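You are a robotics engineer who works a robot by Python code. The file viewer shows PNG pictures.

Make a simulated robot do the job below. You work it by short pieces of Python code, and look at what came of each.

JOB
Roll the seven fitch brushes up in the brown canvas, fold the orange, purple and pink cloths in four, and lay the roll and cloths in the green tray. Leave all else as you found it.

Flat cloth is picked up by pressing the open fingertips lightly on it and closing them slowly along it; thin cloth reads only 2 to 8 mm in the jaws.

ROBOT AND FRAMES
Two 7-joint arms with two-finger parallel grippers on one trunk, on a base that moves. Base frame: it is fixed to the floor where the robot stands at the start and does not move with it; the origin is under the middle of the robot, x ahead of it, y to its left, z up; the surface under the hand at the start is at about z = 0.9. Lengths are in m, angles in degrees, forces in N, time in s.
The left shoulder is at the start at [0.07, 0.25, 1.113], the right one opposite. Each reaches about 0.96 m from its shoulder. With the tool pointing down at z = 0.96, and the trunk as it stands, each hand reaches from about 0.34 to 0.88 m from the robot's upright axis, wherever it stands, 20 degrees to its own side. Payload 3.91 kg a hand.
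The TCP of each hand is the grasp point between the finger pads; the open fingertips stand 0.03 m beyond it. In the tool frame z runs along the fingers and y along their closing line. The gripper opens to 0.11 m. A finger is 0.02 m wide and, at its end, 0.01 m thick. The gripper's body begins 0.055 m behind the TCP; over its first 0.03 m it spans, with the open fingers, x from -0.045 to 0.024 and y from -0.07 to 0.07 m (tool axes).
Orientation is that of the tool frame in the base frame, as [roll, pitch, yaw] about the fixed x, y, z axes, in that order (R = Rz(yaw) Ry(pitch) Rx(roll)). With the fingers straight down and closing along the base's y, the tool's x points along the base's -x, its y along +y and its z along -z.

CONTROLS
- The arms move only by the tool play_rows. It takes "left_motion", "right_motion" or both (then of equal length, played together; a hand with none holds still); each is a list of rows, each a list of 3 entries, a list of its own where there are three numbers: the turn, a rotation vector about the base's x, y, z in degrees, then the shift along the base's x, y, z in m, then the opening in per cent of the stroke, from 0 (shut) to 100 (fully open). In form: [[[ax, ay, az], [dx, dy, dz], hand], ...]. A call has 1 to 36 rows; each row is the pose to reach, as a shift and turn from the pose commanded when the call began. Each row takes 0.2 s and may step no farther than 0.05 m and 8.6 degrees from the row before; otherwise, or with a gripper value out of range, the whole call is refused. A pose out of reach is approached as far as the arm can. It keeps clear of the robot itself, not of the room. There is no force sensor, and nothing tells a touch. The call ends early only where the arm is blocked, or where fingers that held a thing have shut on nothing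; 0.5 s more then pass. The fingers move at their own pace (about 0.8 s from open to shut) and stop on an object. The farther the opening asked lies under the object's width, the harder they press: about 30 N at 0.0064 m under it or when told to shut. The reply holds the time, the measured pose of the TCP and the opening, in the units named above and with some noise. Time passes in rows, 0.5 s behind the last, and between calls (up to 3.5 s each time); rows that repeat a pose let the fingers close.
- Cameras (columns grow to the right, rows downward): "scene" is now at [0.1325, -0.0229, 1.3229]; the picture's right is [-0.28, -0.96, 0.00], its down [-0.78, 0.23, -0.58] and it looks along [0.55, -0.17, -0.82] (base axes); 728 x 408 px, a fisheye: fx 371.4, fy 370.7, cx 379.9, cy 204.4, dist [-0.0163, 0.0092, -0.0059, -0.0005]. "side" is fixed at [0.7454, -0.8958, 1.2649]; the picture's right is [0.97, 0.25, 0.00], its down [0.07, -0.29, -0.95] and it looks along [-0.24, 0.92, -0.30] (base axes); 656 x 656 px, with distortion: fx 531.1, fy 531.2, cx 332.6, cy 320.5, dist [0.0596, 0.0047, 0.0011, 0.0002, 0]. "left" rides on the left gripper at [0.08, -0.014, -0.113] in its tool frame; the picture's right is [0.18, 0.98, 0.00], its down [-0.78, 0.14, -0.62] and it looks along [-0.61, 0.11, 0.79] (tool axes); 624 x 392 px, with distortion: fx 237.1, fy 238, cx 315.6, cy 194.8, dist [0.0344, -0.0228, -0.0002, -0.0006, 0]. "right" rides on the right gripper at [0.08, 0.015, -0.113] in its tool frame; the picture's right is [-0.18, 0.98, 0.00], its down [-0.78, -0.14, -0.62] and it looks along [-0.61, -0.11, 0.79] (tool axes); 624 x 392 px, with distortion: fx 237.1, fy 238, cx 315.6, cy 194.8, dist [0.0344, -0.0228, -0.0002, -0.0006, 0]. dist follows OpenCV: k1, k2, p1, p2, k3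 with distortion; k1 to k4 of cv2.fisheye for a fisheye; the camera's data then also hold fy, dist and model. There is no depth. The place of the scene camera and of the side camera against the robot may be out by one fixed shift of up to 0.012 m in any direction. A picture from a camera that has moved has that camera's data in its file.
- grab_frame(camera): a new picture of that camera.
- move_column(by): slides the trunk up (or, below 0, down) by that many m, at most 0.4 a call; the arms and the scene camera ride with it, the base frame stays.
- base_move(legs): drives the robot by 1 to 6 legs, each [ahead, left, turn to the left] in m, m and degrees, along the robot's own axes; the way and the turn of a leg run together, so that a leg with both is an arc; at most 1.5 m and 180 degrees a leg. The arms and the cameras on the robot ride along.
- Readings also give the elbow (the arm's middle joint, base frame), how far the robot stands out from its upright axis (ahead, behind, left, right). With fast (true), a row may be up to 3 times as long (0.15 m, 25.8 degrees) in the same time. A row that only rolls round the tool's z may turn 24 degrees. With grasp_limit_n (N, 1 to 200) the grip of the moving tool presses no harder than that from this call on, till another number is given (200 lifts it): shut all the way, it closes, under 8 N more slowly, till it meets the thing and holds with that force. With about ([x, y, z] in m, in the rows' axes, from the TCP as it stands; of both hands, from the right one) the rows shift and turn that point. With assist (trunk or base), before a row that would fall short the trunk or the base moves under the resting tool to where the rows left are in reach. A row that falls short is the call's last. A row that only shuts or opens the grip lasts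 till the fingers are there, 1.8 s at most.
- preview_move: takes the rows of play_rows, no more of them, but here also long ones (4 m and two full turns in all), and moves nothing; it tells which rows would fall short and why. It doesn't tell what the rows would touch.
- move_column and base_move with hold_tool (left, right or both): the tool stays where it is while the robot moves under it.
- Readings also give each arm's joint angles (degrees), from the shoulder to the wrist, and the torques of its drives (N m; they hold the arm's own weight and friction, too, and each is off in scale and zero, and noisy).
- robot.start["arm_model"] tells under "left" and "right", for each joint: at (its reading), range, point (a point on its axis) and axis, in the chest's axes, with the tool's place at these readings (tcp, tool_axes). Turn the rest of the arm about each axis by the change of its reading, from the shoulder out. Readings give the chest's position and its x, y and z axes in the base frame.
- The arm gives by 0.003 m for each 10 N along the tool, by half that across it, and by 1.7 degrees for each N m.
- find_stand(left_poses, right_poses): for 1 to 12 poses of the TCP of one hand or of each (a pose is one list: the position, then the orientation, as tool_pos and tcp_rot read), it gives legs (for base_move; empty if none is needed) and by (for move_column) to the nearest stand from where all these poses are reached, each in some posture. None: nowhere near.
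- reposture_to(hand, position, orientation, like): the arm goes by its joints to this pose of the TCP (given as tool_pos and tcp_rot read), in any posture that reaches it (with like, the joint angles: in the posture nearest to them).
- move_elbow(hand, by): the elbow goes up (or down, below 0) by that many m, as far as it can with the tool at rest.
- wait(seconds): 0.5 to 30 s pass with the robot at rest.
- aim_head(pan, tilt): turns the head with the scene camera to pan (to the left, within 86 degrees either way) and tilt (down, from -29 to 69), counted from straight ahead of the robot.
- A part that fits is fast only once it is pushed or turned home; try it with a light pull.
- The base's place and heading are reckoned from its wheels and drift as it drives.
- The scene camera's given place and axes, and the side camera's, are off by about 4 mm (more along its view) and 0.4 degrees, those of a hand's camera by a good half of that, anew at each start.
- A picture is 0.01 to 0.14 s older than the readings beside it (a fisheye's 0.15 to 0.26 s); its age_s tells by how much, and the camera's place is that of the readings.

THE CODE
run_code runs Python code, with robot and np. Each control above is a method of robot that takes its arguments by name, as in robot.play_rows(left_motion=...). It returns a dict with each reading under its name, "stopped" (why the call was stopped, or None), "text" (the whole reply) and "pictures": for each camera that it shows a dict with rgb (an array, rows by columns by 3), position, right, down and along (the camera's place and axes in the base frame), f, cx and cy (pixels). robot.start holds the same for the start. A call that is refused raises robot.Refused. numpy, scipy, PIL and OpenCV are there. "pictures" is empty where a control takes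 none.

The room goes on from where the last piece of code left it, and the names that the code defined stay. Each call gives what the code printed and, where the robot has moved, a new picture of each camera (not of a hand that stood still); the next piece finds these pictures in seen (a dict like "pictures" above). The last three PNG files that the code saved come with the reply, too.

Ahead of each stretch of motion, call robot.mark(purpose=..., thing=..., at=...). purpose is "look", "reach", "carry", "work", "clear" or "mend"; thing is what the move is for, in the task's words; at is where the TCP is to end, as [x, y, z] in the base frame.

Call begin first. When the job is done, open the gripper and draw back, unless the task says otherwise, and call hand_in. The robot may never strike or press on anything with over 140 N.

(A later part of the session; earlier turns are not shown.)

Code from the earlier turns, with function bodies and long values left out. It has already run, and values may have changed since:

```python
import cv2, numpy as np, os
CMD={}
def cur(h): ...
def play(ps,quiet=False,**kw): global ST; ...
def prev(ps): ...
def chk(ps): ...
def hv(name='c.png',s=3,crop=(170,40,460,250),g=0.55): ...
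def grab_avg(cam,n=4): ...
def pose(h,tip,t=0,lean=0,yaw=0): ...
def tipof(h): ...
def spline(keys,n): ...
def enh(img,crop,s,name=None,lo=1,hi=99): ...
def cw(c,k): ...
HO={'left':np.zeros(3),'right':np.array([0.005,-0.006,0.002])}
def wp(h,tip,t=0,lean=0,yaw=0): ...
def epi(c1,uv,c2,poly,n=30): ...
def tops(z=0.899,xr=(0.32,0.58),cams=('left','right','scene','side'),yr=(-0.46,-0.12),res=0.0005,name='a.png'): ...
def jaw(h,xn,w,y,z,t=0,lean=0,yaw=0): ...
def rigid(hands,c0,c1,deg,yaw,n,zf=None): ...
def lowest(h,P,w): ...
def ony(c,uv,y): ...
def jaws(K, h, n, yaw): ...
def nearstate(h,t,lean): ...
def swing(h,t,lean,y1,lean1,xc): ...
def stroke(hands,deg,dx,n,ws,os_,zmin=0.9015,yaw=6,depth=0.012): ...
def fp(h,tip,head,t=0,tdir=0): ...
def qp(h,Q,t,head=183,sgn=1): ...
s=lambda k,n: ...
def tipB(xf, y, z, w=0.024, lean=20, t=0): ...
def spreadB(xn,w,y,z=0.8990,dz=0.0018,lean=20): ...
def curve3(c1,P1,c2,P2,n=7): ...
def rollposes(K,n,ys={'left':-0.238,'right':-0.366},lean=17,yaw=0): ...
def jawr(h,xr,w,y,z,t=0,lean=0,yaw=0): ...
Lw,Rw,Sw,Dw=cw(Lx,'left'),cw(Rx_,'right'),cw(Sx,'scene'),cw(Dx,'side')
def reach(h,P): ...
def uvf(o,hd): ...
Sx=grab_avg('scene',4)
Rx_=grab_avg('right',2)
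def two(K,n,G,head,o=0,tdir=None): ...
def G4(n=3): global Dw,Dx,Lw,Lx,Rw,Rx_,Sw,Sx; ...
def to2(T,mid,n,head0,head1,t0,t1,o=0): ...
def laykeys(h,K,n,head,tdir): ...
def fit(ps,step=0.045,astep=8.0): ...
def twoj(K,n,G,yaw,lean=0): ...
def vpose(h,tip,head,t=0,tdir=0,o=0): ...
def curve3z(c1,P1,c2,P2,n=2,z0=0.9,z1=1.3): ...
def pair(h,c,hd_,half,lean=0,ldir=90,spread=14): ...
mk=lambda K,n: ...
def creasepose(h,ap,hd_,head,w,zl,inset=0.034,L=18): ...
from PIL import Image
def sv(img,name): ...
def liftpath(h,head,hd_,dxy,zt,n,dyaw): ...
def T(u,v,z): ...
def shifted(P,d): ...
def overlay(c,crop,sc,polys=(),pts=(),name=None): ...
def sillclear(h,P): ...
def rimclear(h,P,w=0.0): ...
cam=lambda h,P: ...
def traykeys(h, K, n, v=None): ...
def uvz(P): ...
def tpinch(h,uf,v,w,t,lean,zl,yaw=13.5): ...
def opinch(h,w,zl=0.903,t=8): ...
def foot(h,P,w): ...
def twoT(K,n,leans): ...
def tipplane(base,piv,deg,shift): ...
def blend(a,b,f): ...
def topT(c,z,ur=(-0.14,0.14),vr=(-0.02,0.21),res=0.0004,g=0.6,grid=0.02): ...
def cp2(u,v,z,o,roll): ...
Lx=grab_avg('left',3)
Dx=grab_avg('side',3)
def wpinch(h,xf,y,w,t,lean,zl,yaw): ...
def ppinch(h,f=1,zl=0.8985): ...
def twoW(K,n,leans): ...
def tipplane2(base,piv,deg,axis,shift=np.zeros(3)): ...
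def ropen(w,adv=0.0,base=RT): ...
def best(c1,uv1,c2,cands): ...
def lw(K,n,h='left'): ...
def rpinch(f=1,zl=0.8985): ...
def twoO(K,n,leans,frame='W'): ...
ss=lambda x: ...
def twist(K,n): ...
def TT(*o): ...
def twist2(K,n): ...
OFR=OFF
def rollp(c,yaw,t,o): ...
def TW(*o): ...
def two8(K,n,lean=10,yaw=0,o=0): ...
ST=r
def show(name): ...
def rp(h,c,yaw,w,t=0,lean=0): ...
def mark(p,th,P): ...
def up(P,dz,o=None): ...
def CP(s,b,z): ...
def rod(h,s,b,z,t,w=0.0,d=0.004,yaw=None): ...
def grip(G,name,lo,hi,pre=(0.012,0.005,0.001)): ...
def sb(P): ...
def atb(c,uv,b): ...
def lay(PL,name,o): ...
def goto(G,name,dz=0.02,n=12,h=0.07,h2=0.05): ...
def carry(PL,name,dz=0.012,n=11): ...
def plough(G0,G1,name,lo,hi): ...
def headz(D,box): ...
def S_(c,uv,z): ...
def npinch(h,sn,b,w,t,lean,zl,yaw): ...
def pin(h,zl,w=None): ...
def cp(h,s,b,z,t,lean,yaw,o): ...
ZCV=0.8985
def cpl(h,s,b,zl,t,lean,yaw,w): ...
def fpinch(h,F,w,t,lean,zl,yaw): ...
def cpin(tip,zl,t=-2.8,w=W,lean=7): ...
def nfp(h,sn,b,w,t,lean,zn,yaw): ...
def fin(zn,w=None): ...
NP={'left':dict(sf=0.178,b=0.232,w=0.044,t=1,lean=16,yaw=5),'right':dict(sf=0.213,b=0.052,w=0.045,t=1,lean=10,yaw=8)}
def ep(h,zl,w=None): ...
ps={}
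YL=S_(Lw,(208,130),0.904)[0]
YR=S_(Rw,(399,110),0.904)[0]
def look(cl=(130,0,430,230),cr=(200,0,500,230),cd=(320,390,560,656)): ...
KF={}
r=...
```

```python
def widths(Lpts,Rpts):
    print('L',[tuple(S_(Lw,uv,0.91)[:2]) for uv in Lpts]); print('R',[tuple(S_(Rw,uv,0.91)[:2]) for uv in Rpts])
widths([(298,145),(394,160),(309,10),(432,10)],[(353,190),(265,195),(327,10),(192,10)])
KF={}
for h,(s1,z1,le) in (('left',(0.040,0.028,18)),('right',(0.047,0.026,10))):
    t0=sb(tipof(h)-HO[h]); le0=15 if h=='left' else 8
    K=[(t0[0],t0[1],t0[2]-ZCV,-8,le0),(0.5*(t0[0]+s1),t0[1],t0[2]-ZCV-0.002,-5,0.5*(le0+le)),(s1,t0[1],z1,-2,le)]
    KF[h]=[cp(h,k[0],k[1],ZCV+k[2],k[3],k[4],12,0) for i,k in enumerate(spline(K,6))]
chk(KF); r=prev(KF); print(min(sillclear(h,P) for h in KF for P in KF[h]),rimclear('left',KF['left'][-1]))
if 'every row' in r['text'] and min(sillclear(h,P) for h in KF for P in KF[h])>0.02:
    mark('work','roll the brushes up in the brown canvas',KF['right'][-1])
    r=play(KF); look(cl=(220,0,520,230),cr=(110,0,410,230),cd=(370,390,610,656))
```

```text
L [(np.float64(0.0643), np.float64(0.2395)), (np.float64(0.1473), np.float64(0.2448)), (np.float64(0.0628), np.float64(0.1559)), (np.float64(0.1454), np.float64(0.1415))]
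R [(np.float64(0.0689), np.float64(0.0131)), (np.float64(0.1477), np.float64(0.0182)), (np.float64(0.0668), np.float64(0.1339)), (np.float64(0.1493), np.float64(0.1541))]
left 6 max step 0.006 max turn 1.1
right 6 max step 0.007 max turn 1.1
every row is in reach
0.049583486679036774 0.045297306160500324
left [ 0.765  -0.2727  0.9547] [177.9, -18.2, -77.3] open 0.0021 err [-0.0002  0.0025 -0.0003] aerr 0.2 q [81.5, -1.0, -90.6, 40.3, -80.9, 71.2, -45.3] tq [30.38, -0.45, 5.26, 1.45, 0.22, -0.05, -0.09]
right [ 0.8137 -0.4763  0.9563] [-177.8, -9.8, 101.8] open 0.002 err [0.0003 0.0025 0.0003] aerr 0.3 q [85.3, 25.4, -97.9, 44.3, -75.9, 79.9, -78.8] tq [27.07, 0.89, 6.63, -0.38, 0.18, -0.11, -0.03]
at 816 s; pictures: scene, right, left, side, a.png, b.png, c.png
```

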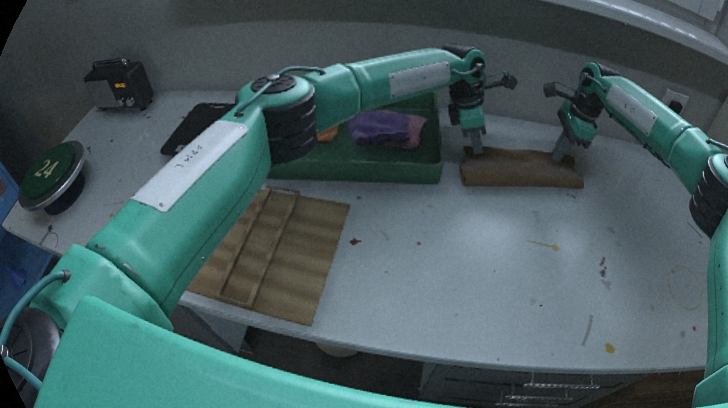

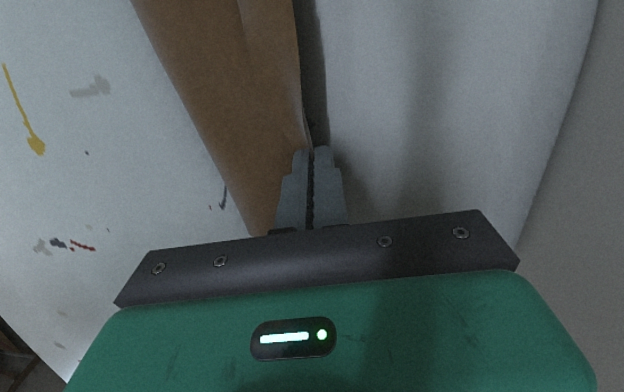

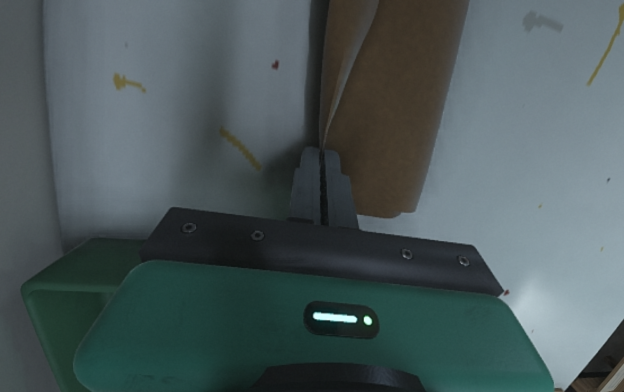

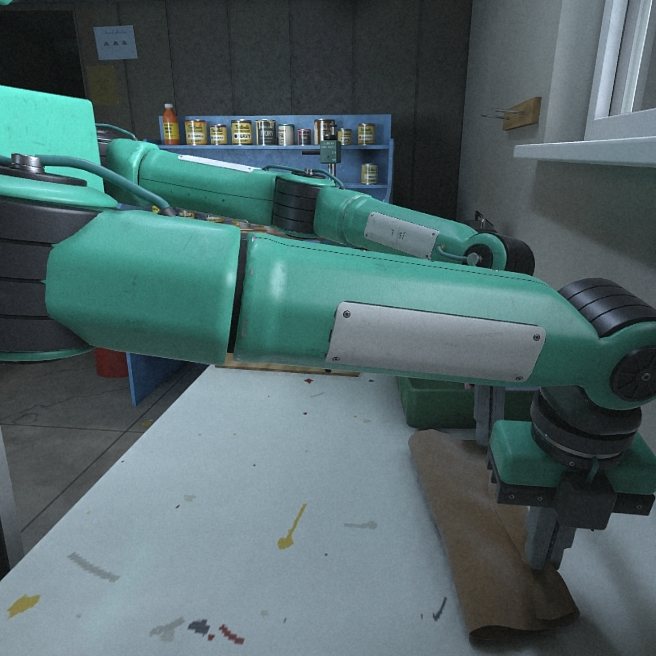

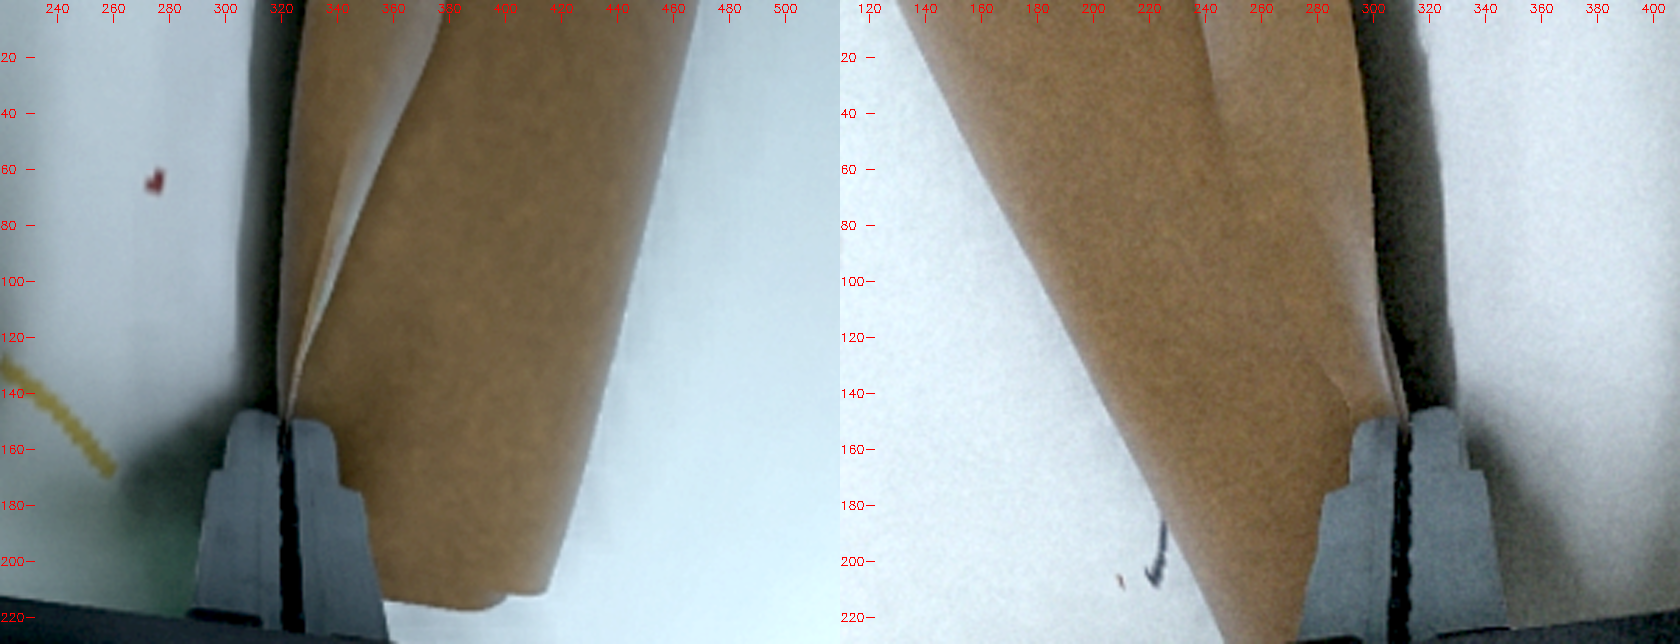

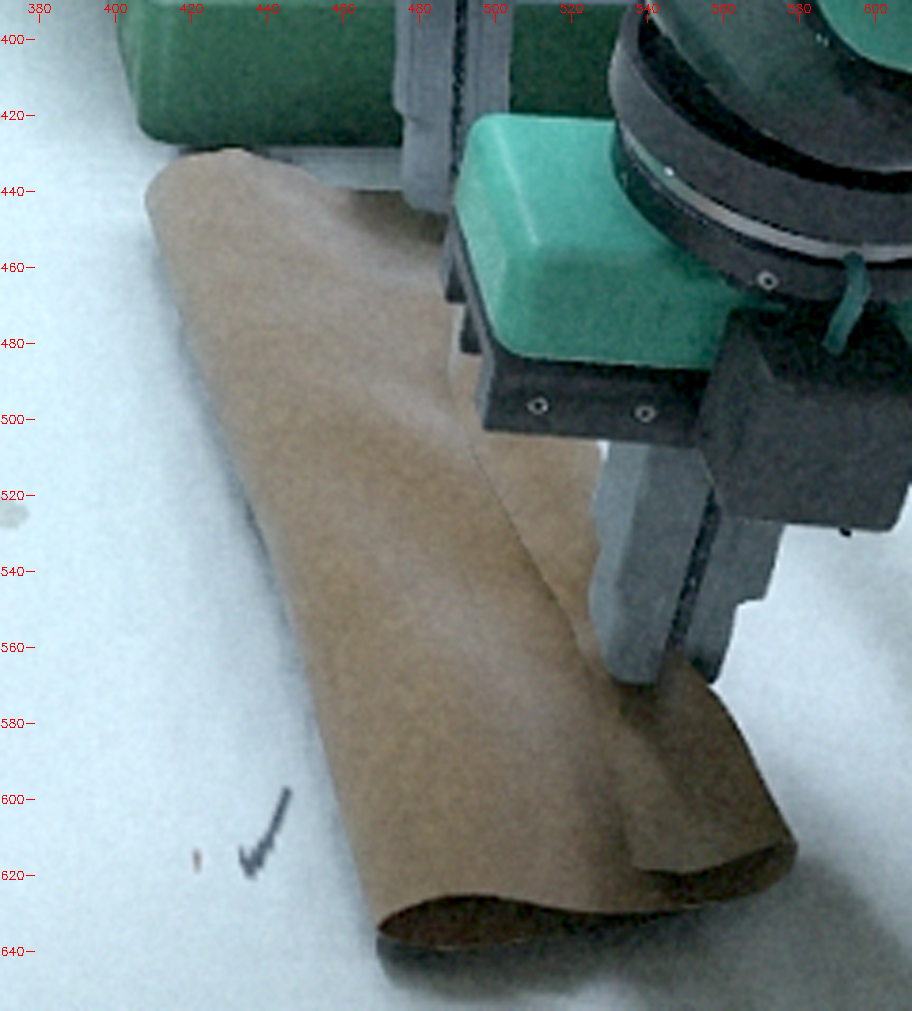

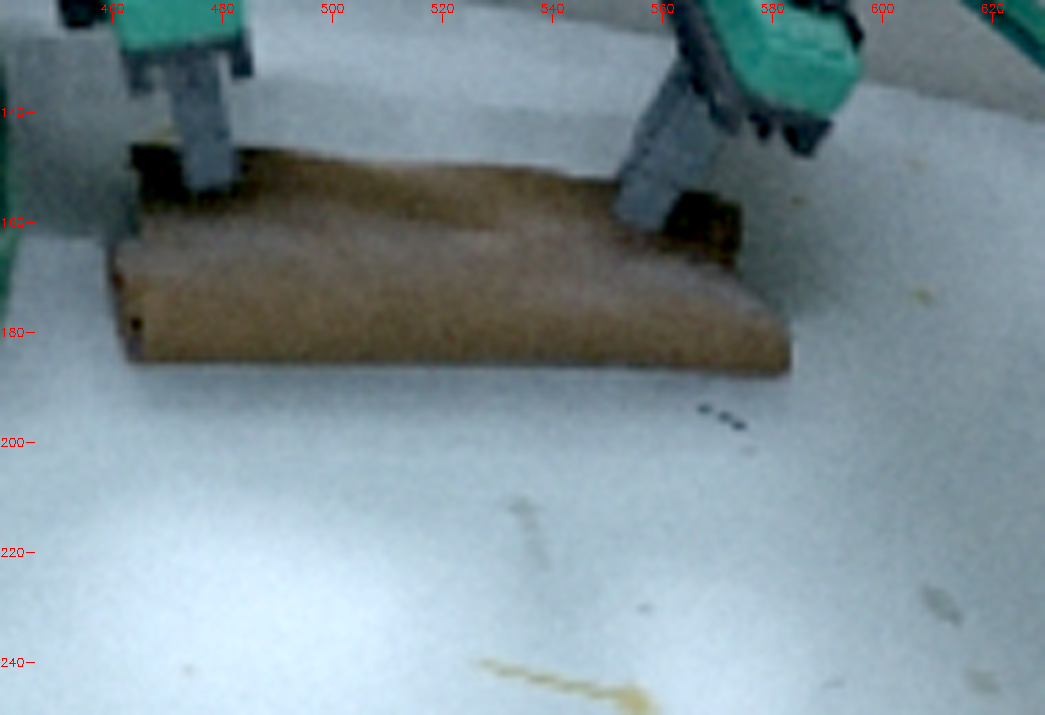

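```python
import inspect
for n in ['look','G4','cp','cpl','npinch','nfp','fpinch','play','fit','prev','smooth','spline','rollp','wp','rp','foot','lowest','rimclear','sillclear','tipof','cur','S_','overlay','mark','up','blend','chk']:
    try:
        show(n)
    except Exception as e:
        print(n,'ERR',e)
G4(3)
```

```text
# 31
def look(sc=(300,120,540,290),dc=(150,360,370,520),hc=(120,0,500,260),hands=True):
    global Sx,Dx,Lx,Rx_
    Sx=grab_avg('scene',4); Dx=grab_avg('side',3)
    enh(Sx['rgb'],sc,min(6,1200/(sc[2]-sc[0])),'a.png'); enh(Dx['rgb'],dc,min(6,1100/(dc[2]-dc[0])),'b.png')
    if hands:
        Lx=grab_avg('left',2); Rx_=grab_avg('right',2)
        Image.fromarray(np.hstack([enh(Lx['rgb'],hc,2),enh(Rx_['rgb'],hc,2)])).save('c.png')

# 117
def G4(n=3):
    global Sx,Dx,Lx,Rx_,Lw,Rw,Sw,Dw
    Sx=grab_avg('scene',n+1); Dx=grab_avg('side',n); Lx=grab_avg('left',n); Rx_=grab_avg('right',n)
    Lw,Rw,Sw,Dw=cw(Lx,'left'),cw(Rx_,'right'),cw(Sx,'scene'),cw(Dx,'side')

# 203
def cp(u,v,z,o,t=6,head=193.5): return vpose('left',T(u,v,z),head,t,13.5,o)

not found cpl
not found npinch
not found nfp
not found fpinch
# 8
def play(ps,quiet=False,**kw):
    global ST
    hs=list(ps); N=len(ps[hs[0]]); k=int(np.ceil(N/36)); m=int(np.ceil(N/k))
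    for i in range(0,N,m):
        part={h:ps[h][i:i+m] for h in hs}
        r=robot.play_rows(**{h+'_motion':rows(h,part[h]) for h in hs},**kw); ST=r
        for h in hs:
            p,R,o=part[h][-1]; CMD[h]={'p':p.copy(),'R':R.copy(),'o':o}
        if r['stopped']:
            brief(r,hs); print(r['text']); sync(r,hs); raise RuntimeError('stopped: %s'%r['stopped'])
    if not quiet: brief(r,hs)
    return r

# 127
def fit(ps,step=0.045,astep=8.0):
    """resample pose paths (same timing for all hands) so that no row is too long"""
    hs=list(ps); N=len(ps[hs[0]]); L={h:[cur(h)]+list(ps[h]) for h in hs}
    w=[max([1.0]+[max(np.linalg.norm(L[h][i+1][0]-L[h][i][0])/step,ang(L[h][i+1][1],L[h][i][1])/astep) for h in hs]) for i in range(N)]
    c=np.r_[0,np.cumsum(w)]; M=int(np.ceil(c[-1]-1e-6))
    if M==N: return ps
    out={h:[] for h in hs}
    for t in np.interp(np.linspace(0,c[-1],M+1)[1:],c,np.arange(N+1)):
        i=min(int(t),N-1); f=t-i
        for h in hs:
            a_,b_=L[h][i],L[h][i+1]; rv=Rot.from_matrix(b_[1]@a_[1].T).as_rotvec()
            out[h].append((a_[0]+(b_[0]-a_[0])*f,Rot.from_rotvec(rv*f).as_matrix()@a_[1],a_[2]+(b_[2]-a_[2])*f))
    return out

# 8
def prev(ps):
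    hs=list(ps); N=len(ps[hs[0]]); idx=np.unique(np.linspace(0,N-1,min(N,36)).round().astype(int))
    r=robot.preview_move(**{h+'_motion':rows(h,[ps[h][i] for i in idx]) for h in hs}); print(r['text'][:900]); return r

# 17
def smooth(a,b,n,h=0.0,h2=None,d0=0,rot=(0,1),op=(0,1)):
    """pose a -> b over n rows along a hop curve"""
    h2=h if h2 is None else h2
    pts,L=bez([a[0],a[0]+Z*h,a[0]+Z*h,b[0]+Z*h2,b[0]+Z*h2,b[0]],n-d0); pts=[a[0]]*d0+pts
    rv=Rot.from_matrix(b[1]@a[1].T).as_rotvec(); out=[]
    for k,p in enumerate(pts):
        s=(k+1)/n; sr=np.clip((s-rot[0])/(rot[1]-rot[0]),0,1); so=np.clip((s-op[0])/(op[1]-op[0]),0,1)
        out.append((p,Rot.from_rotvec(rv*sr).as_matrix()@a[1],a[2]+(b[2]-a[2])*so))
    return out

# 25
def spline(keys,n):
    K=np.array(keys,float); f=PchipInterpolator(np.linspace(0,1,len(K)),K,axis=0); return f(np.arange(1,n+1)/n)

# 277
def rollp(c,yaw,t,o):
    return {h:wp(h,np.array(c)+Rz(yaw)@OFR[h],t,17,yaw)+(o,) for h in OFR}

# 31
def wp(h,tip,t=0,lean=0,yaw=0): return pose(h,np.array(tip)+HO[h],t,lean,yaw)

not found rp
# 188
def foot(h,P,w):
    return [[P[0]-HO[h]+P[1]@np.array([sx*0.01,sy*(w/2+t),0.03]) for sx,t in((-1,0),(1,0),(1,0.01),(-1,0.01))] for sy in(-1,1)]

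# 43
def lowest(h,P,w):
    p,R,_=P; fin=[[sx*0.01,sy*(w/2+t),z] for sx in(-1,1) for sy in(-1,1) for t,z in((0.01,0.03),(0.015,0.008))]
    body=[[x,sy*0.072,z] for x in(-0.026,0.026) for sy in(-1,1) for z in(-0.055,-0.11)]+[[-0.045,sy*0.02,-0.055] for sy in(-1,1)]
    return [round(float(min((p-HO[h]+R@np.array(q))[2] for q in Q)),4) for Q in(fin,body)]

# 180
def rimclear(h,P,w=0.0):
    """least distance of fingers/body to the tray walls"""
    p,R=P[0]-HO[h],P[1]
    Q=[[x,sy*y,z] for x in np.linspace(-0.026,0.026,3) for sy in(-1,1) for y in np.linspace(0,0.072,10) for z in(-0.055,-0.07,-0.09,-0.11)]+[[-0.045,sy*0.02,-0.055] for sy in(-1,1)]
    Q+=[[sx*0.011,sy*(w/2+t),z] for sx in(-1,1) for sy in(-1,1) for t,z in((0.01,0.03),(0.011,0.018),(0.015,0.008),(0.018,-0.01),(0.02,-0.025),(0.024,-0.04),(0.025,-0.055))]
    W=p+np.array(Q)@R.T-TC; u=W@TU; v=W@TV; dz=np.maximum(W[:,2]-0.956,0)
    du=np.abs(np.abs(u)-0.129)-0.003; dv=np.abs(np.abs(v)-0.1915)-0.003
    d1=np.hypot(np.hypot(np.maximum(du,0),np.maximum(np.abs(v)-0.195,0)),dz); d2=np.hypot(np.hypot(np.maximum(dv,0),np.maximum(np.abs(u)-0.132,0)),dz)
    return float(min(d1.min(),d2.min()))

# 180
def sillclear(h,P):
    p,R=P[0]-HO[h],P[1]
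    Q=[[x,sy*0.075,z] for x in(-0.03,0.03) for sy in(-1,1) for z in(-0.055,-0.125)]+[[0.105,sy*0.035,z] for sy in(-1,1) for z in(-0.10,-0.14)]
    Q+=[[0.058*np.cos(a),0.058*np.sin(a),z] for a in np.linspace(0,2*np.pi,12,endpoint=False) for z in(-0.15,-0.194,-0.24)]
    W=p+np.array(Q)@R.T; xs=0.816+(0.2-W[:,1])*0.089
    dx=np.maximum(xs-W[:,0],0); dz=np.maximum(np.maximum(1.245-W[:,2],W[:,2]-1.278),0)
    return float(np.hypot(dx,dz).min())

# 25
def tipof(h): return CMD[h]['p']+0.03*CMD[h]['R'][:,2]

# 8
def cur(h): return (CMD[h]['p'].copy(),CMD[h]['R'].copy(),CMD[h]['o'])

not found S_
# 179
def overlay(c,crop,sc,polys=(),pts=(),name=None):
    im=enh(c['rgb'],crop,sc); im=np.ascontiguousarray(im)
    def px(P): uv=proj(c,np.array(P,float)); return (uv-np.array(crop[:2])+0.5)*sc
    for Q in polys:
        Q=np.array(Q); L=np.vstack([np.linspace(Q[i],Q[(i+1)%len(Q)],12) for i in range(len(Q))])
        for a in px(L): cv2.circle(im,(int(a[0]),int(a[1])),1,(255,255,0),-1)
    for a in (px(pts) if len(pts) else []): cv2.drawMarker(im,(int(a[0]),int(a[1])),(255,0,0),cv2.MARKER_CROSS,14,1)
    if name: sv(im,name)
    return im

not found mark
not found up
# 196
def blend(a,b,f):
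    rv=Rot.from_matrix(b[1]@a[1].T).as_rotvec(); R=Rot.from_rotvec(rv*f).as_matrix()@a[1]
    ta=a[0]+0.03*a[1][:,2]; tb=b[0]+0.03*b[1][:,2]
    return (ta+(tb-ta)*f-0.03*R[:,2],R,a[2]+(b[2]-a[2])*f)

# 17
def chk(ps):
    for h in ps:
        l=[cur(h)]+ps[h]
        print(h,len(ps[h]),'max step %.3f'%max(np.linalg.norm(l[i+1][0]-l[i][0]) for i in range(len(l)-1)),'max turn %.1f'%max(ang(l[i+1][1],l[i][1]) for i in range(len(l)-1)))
at 816 s; pictures: none, as the robot has not moved
```

```python
print(HO,OFR)
for h in('left','right'):
    print(h,sb(tipof(h)-HO[h]),(tipof(h)-HO[h]),CMD[h]['o'])
enh(Sx['rgb'],(300,60,620,300),3.5,'a.png')
enh(Dx['rgb'],(200,380,480,560),4,'b.png')
Image.fromarray(np.hstack([enh(Lx['rgb'],(60,0,564,392),1.6),enh(Rx_['rgb'],(60,0,564,392),1.6)])).save('c.png')
```

```text
{'left': array([0., 0., 0.]), 'right': array([ 0.005, -0.006,  0.002])} {'left': array([-0.0015,  0.0675, -0.0002]), 'right': array([ 0.0015, -0.0675,  0.0002])}
left [0.04   0.2402 0.9265] [ 0.7661 -0.2845  0.9265] 0
right [0.047  0.0525 0.9245] [ 0.8064 -0.4679  0.9245] 0
at 816 s; pictures: a.png, b.png, c.png
```

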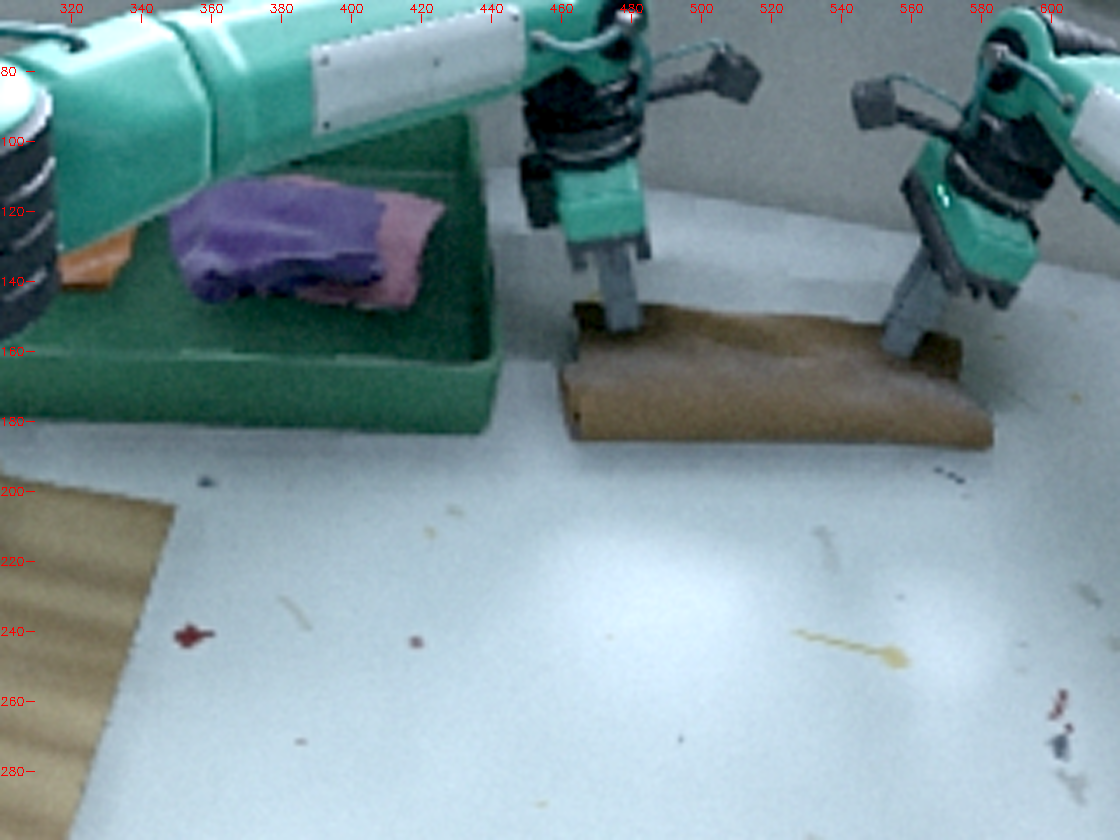

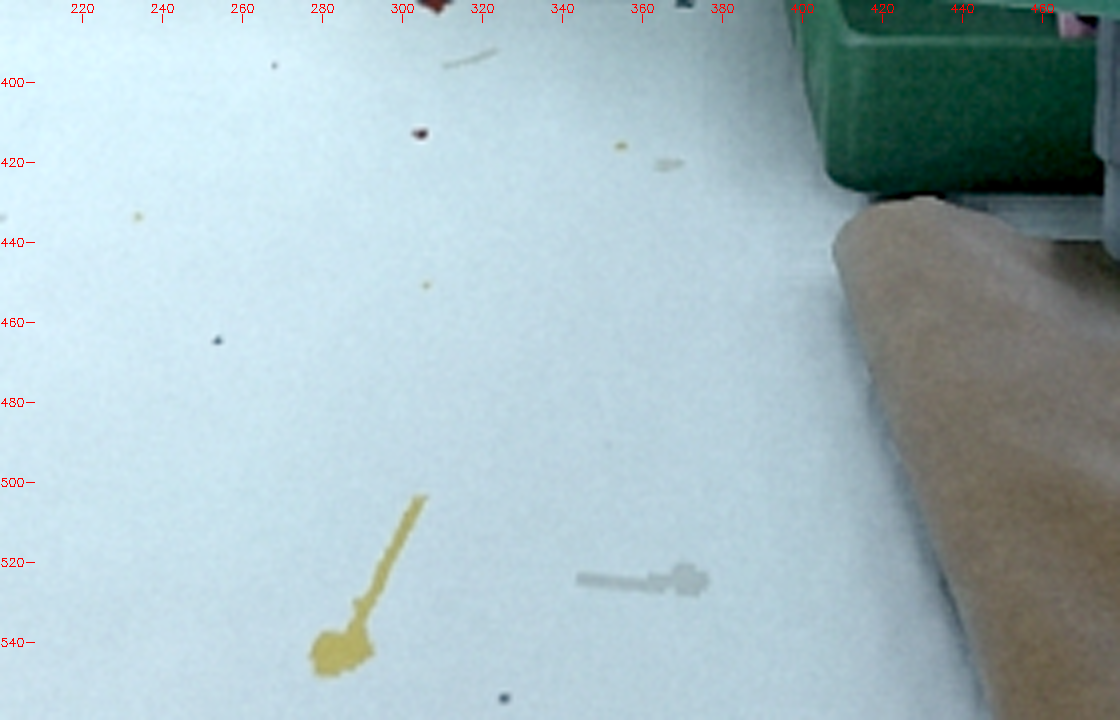

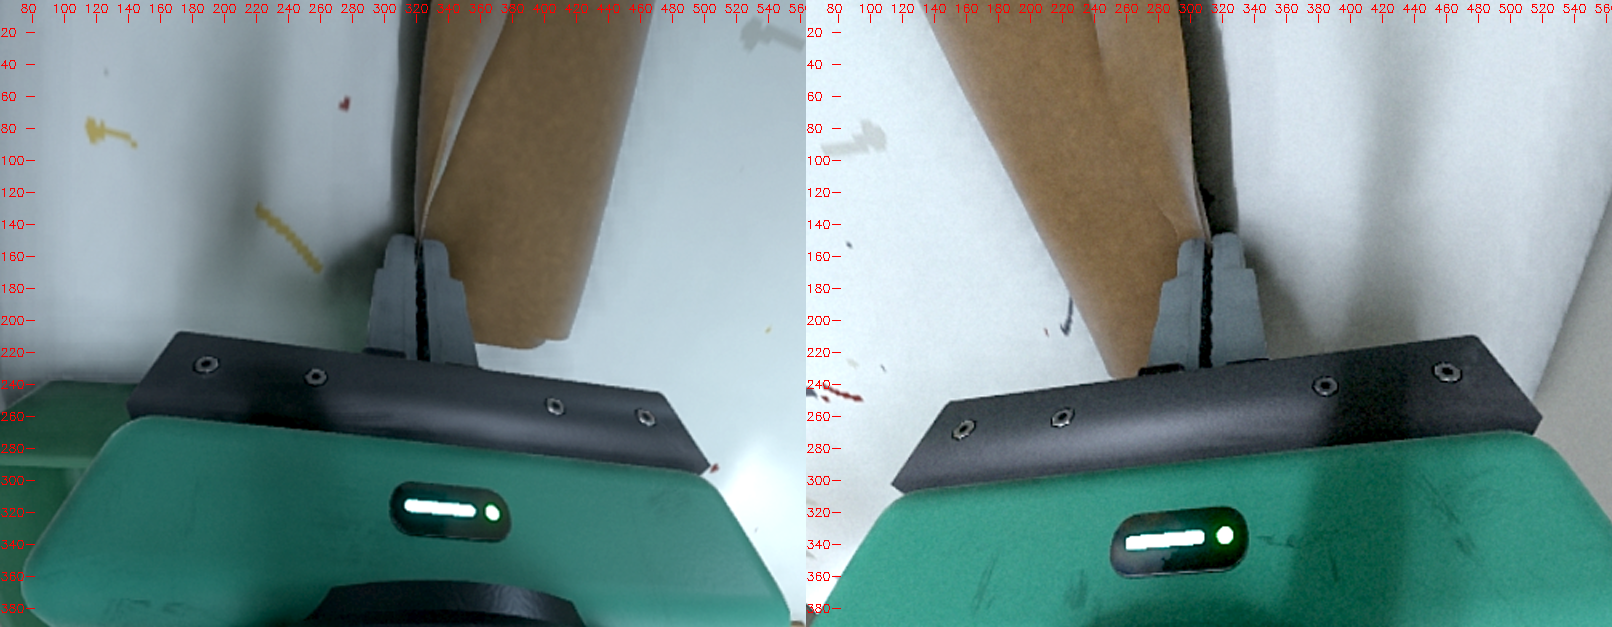

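```python
enh(Dx['rgb'],(380,360,656,656),3.6,'b.png')
overlay(Lw,(200,0,500,240),4,pts=[CP(s,b,0.8985) for s in (0.02,0.04,0.06,0.13) for b in (0.1,0.15,0.2)],name='a.png')
overlay(Rw,(120,0,420,240),4,pts=[CP(s,b,0.8985) for s in (0.02,0.04,0.06,0.13) for b in (0.1,0.15,0.2)],name='c.png')
```

```text
at 816 s; pictures: b.png, a.png, c.png
```

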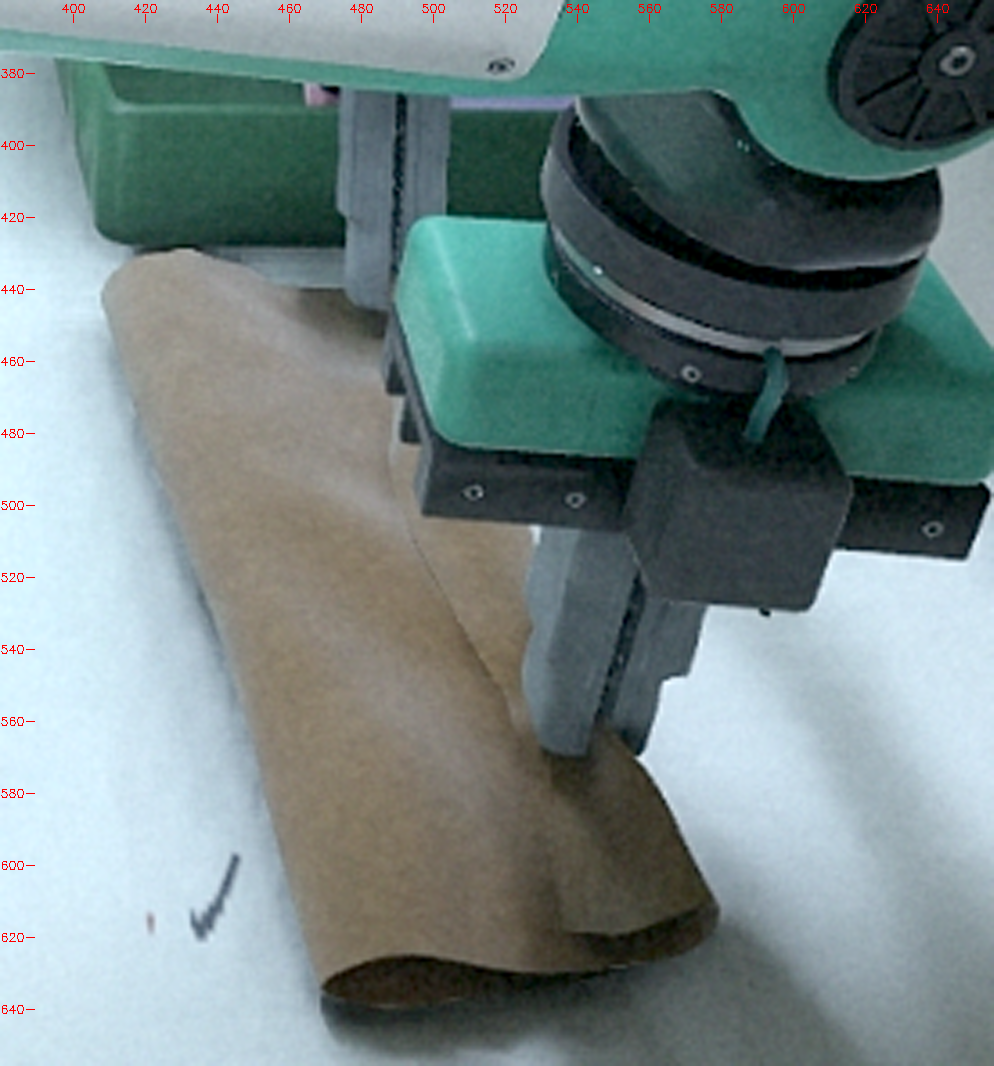

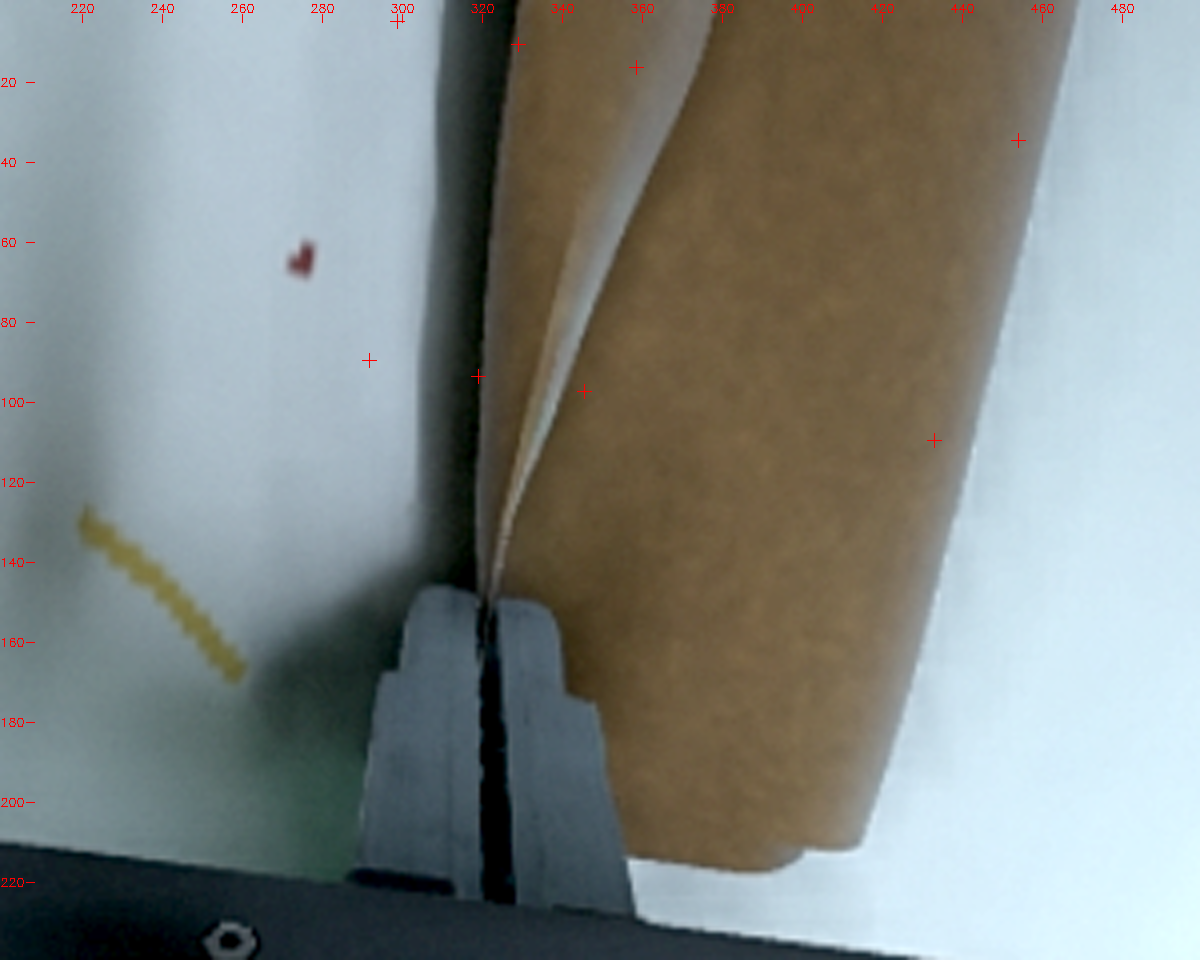

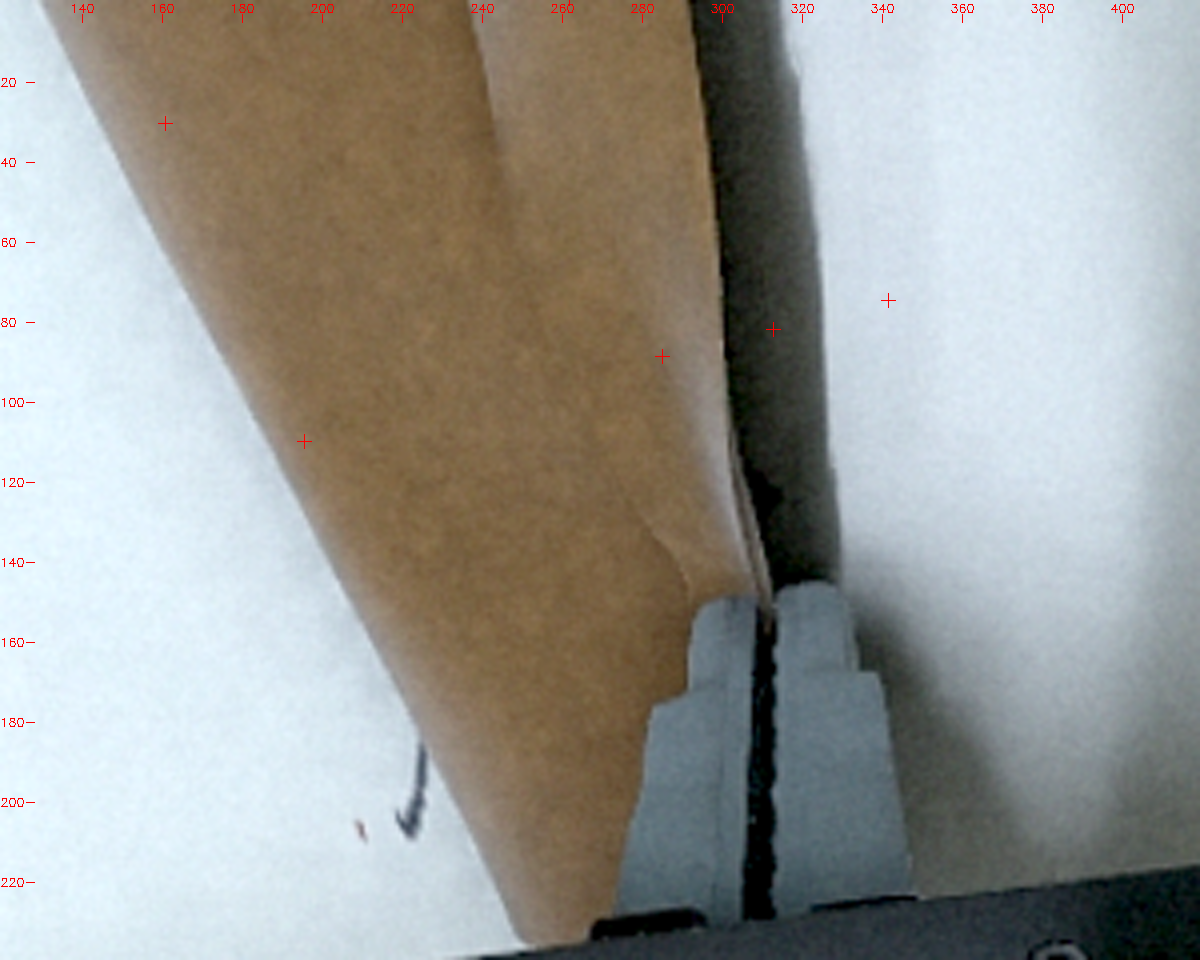

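```python
for w in (0,0.015):
    P=cpl('left',0.04,0.24,0.9025,6,18,12,w); print(w,P[2],sb(P[0]+0.03*P[1][:,2]),lowest('left',P,w))
P=nfp('left',0.05,0.24,0.015,10,18,0.9035,12); print(P[2],[[sb(q).round(4).tolist()+[round(q[2],4)] for q in f] for f in foot('left',P,0.015)])
print(ST['text'][:1500])
A={'left':cpl('left',0.040,0.240,0.9025,5,18,12,0),'right':cpl('right',0.044,0.053,0.9025,5,10,12,0)}
B={'left':nfp('left',0.0,0.235,0.015,18,15,0.9035,12),'right':nfp('right',0.003,0.058,0.015,18,10,0.9035,12)}
prev({h:[A[h],B[h]] for h in A})
for h in A: print(h,sillclear(h,A[h]),sillclear(h,B[h]),rimclear(h,A[h],0),rimclear(h,B[h],0.015))
```

```text
0 0.0 [0.04   0.24   0.9066] [0.9025, 0.9711]
0.015 13.636363636363635 [0.04   0.24   0.9074] [0.9025, 0.9719]
13.636363636363635 [[[0.0343, 0.2488, 0.9031, np.float64(0.9031)], [0.0362, 0.2299, 0.9091, np.float64(0.9091)], [0.0264, 0.2294, 0.9109, np.float64(0.9109)], [0.0245, 0.2484, 0.9048, np.float64(0.9048)]], [[0.049, 0.2495, 0.9005, np.float64(0.9005)], [0.051, 0.2305, 0.9065, np.float64(0.9065)], [0.0608, 0.231, 0.9048, np.float64(0.9048)], [0.0589, 0.2499, 0.8987, np.float64(0.8987)]]]
time_s: 816.4
left_tool_pos: [0.765, -0.2727, 0.9547]
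left_tcp_rot: [177.9, -18.2, -77.3]
left_opening: 0.0021
left_joint angles: [81.5, -1.0, -90.6, 40.3, -80.9, 71.2, -45.3]
left_joint torques: [30.38, -0.45, 5.26, 1.45, 0.22, -0.05, -0.09]
left_elbow: [0.442, -0.0159, 1.1852]
right_tool_pos: [0.8137, -0.4763, 0.9563]
right_tcp_rot: [-177.8, -9.8, 101.8]
right_opening: 0.002
right_joint angles: [85.3, 25.4, -97.9, 44.3, -75.9, 79.9, -78.8]
right_joint torques: [27.07, 0.89, 6.63, -0.38, 0.18, -0.11, -0.03]
right_elbow: [0.4821, -0.6421, 1.211]
left joints allow a turn about the tool's z of: [120.0, -220.0]
right joints allow a turn about the tool's z of: [250.0, -90.0]
trunk travel left (down, up): [-0.68, 0.26]
robot x, y, heading: [-0.0002, -0.2868, 6.1]
stands out: [0.85, 0.29, 0.31, 0.47]
chest position: [0.01, -0.2875, 1.2438]
chest axes: [[0.9943, 0.1061, -0.0053], [-0.1061, 0.9944, 0.0008], [0.0053, -0.0003, 1.0]]
head pan, tilt: [11.9, 49.9]
every row is in reach
left 0.10068803450244983 0.10785927102775465 0.0297813334571679 0.0348551643406179
right 0.07465003813556886 0.07949958979153271 0.27068841579876024 0.2636291922459601
at 816 s; pictures: scene, side
```

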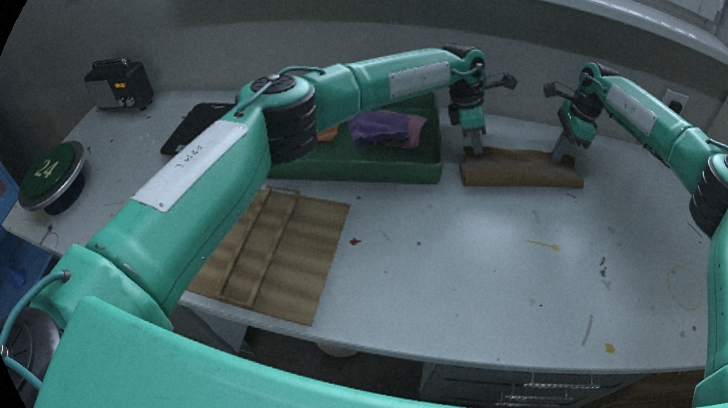

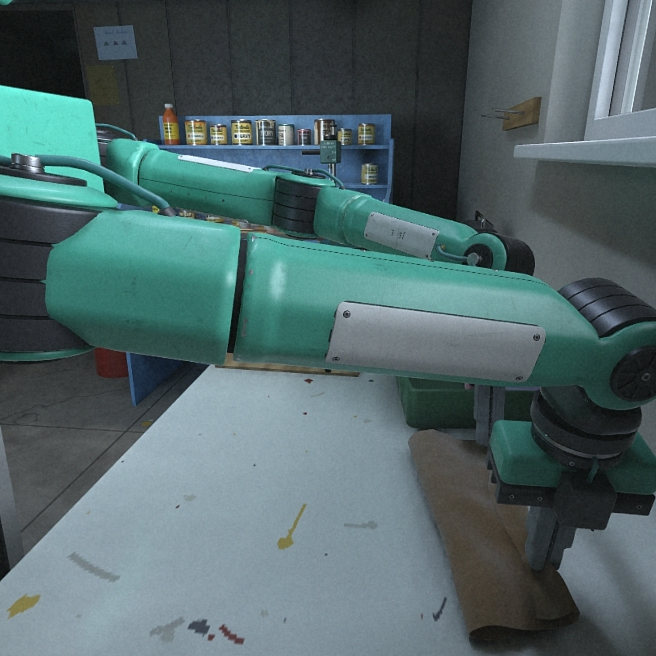

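```python
A={'left':cpl('left',0.039,0.240,0.9025,4,15,12,0),'right':cpl('right',0.043,0.053,0.9025,4,10,12,0)}
ps={h:[blend(cur(h),A[h],f) for f in (0.2,0.5,0.8,1.0)] for h in A}
chk(ps); print(rimclear('left',A['left'],0))
robot.mark(purpose='work',thing='brown canvas',at=[float(x) for x in A['right'][0]])
r=play(ps)
G4(3)
enh(Sx['rgb'],(420,100,620,230),5.5,'a.png')
enh(Dx['rgb'],(380,400,656,656),3.8,'b.png')
Image.fromarray(np.hstack([enh(Lx['rgb'],(200,0,520,260),2.5),enh(Rx_['rgb'],(100,0,420,260),2.5)])).save('c.png')
```

```text
left 4 max step 0.006 max turn 2.0
right 4 max step 0.006 max turn 1.8
0.03457504228786054
left [ 0.7633 -0.2756  0.9342] [-175.7, -15.1, -79.1] open 0.0021 err [-0.0003  0.0016 -0.0005] aerr 0.2 q [81.4, -0.1, -94.6, 45.4, -86.5, 66.1, -40.4] tq [30.58, 0.16, 5.31, 0.72, 0.03, -0.24, -0.03]
right [ 0.8139 -0.4763  0.9367] [175.9, -10.0, 103.0] open 0.002 err [-0.0003  0.0017  0.0003] aerr 0.3 q [84.7, 28.8, -99.9, 51.1, -76.9, 70.7, -76.7] tq [25.93, 1.36, 7.86, -0.27, 0.19, -0.19, -0.02]
at 818 s; pictures: scene, right, left, side, a.png, b.png, c.png
```

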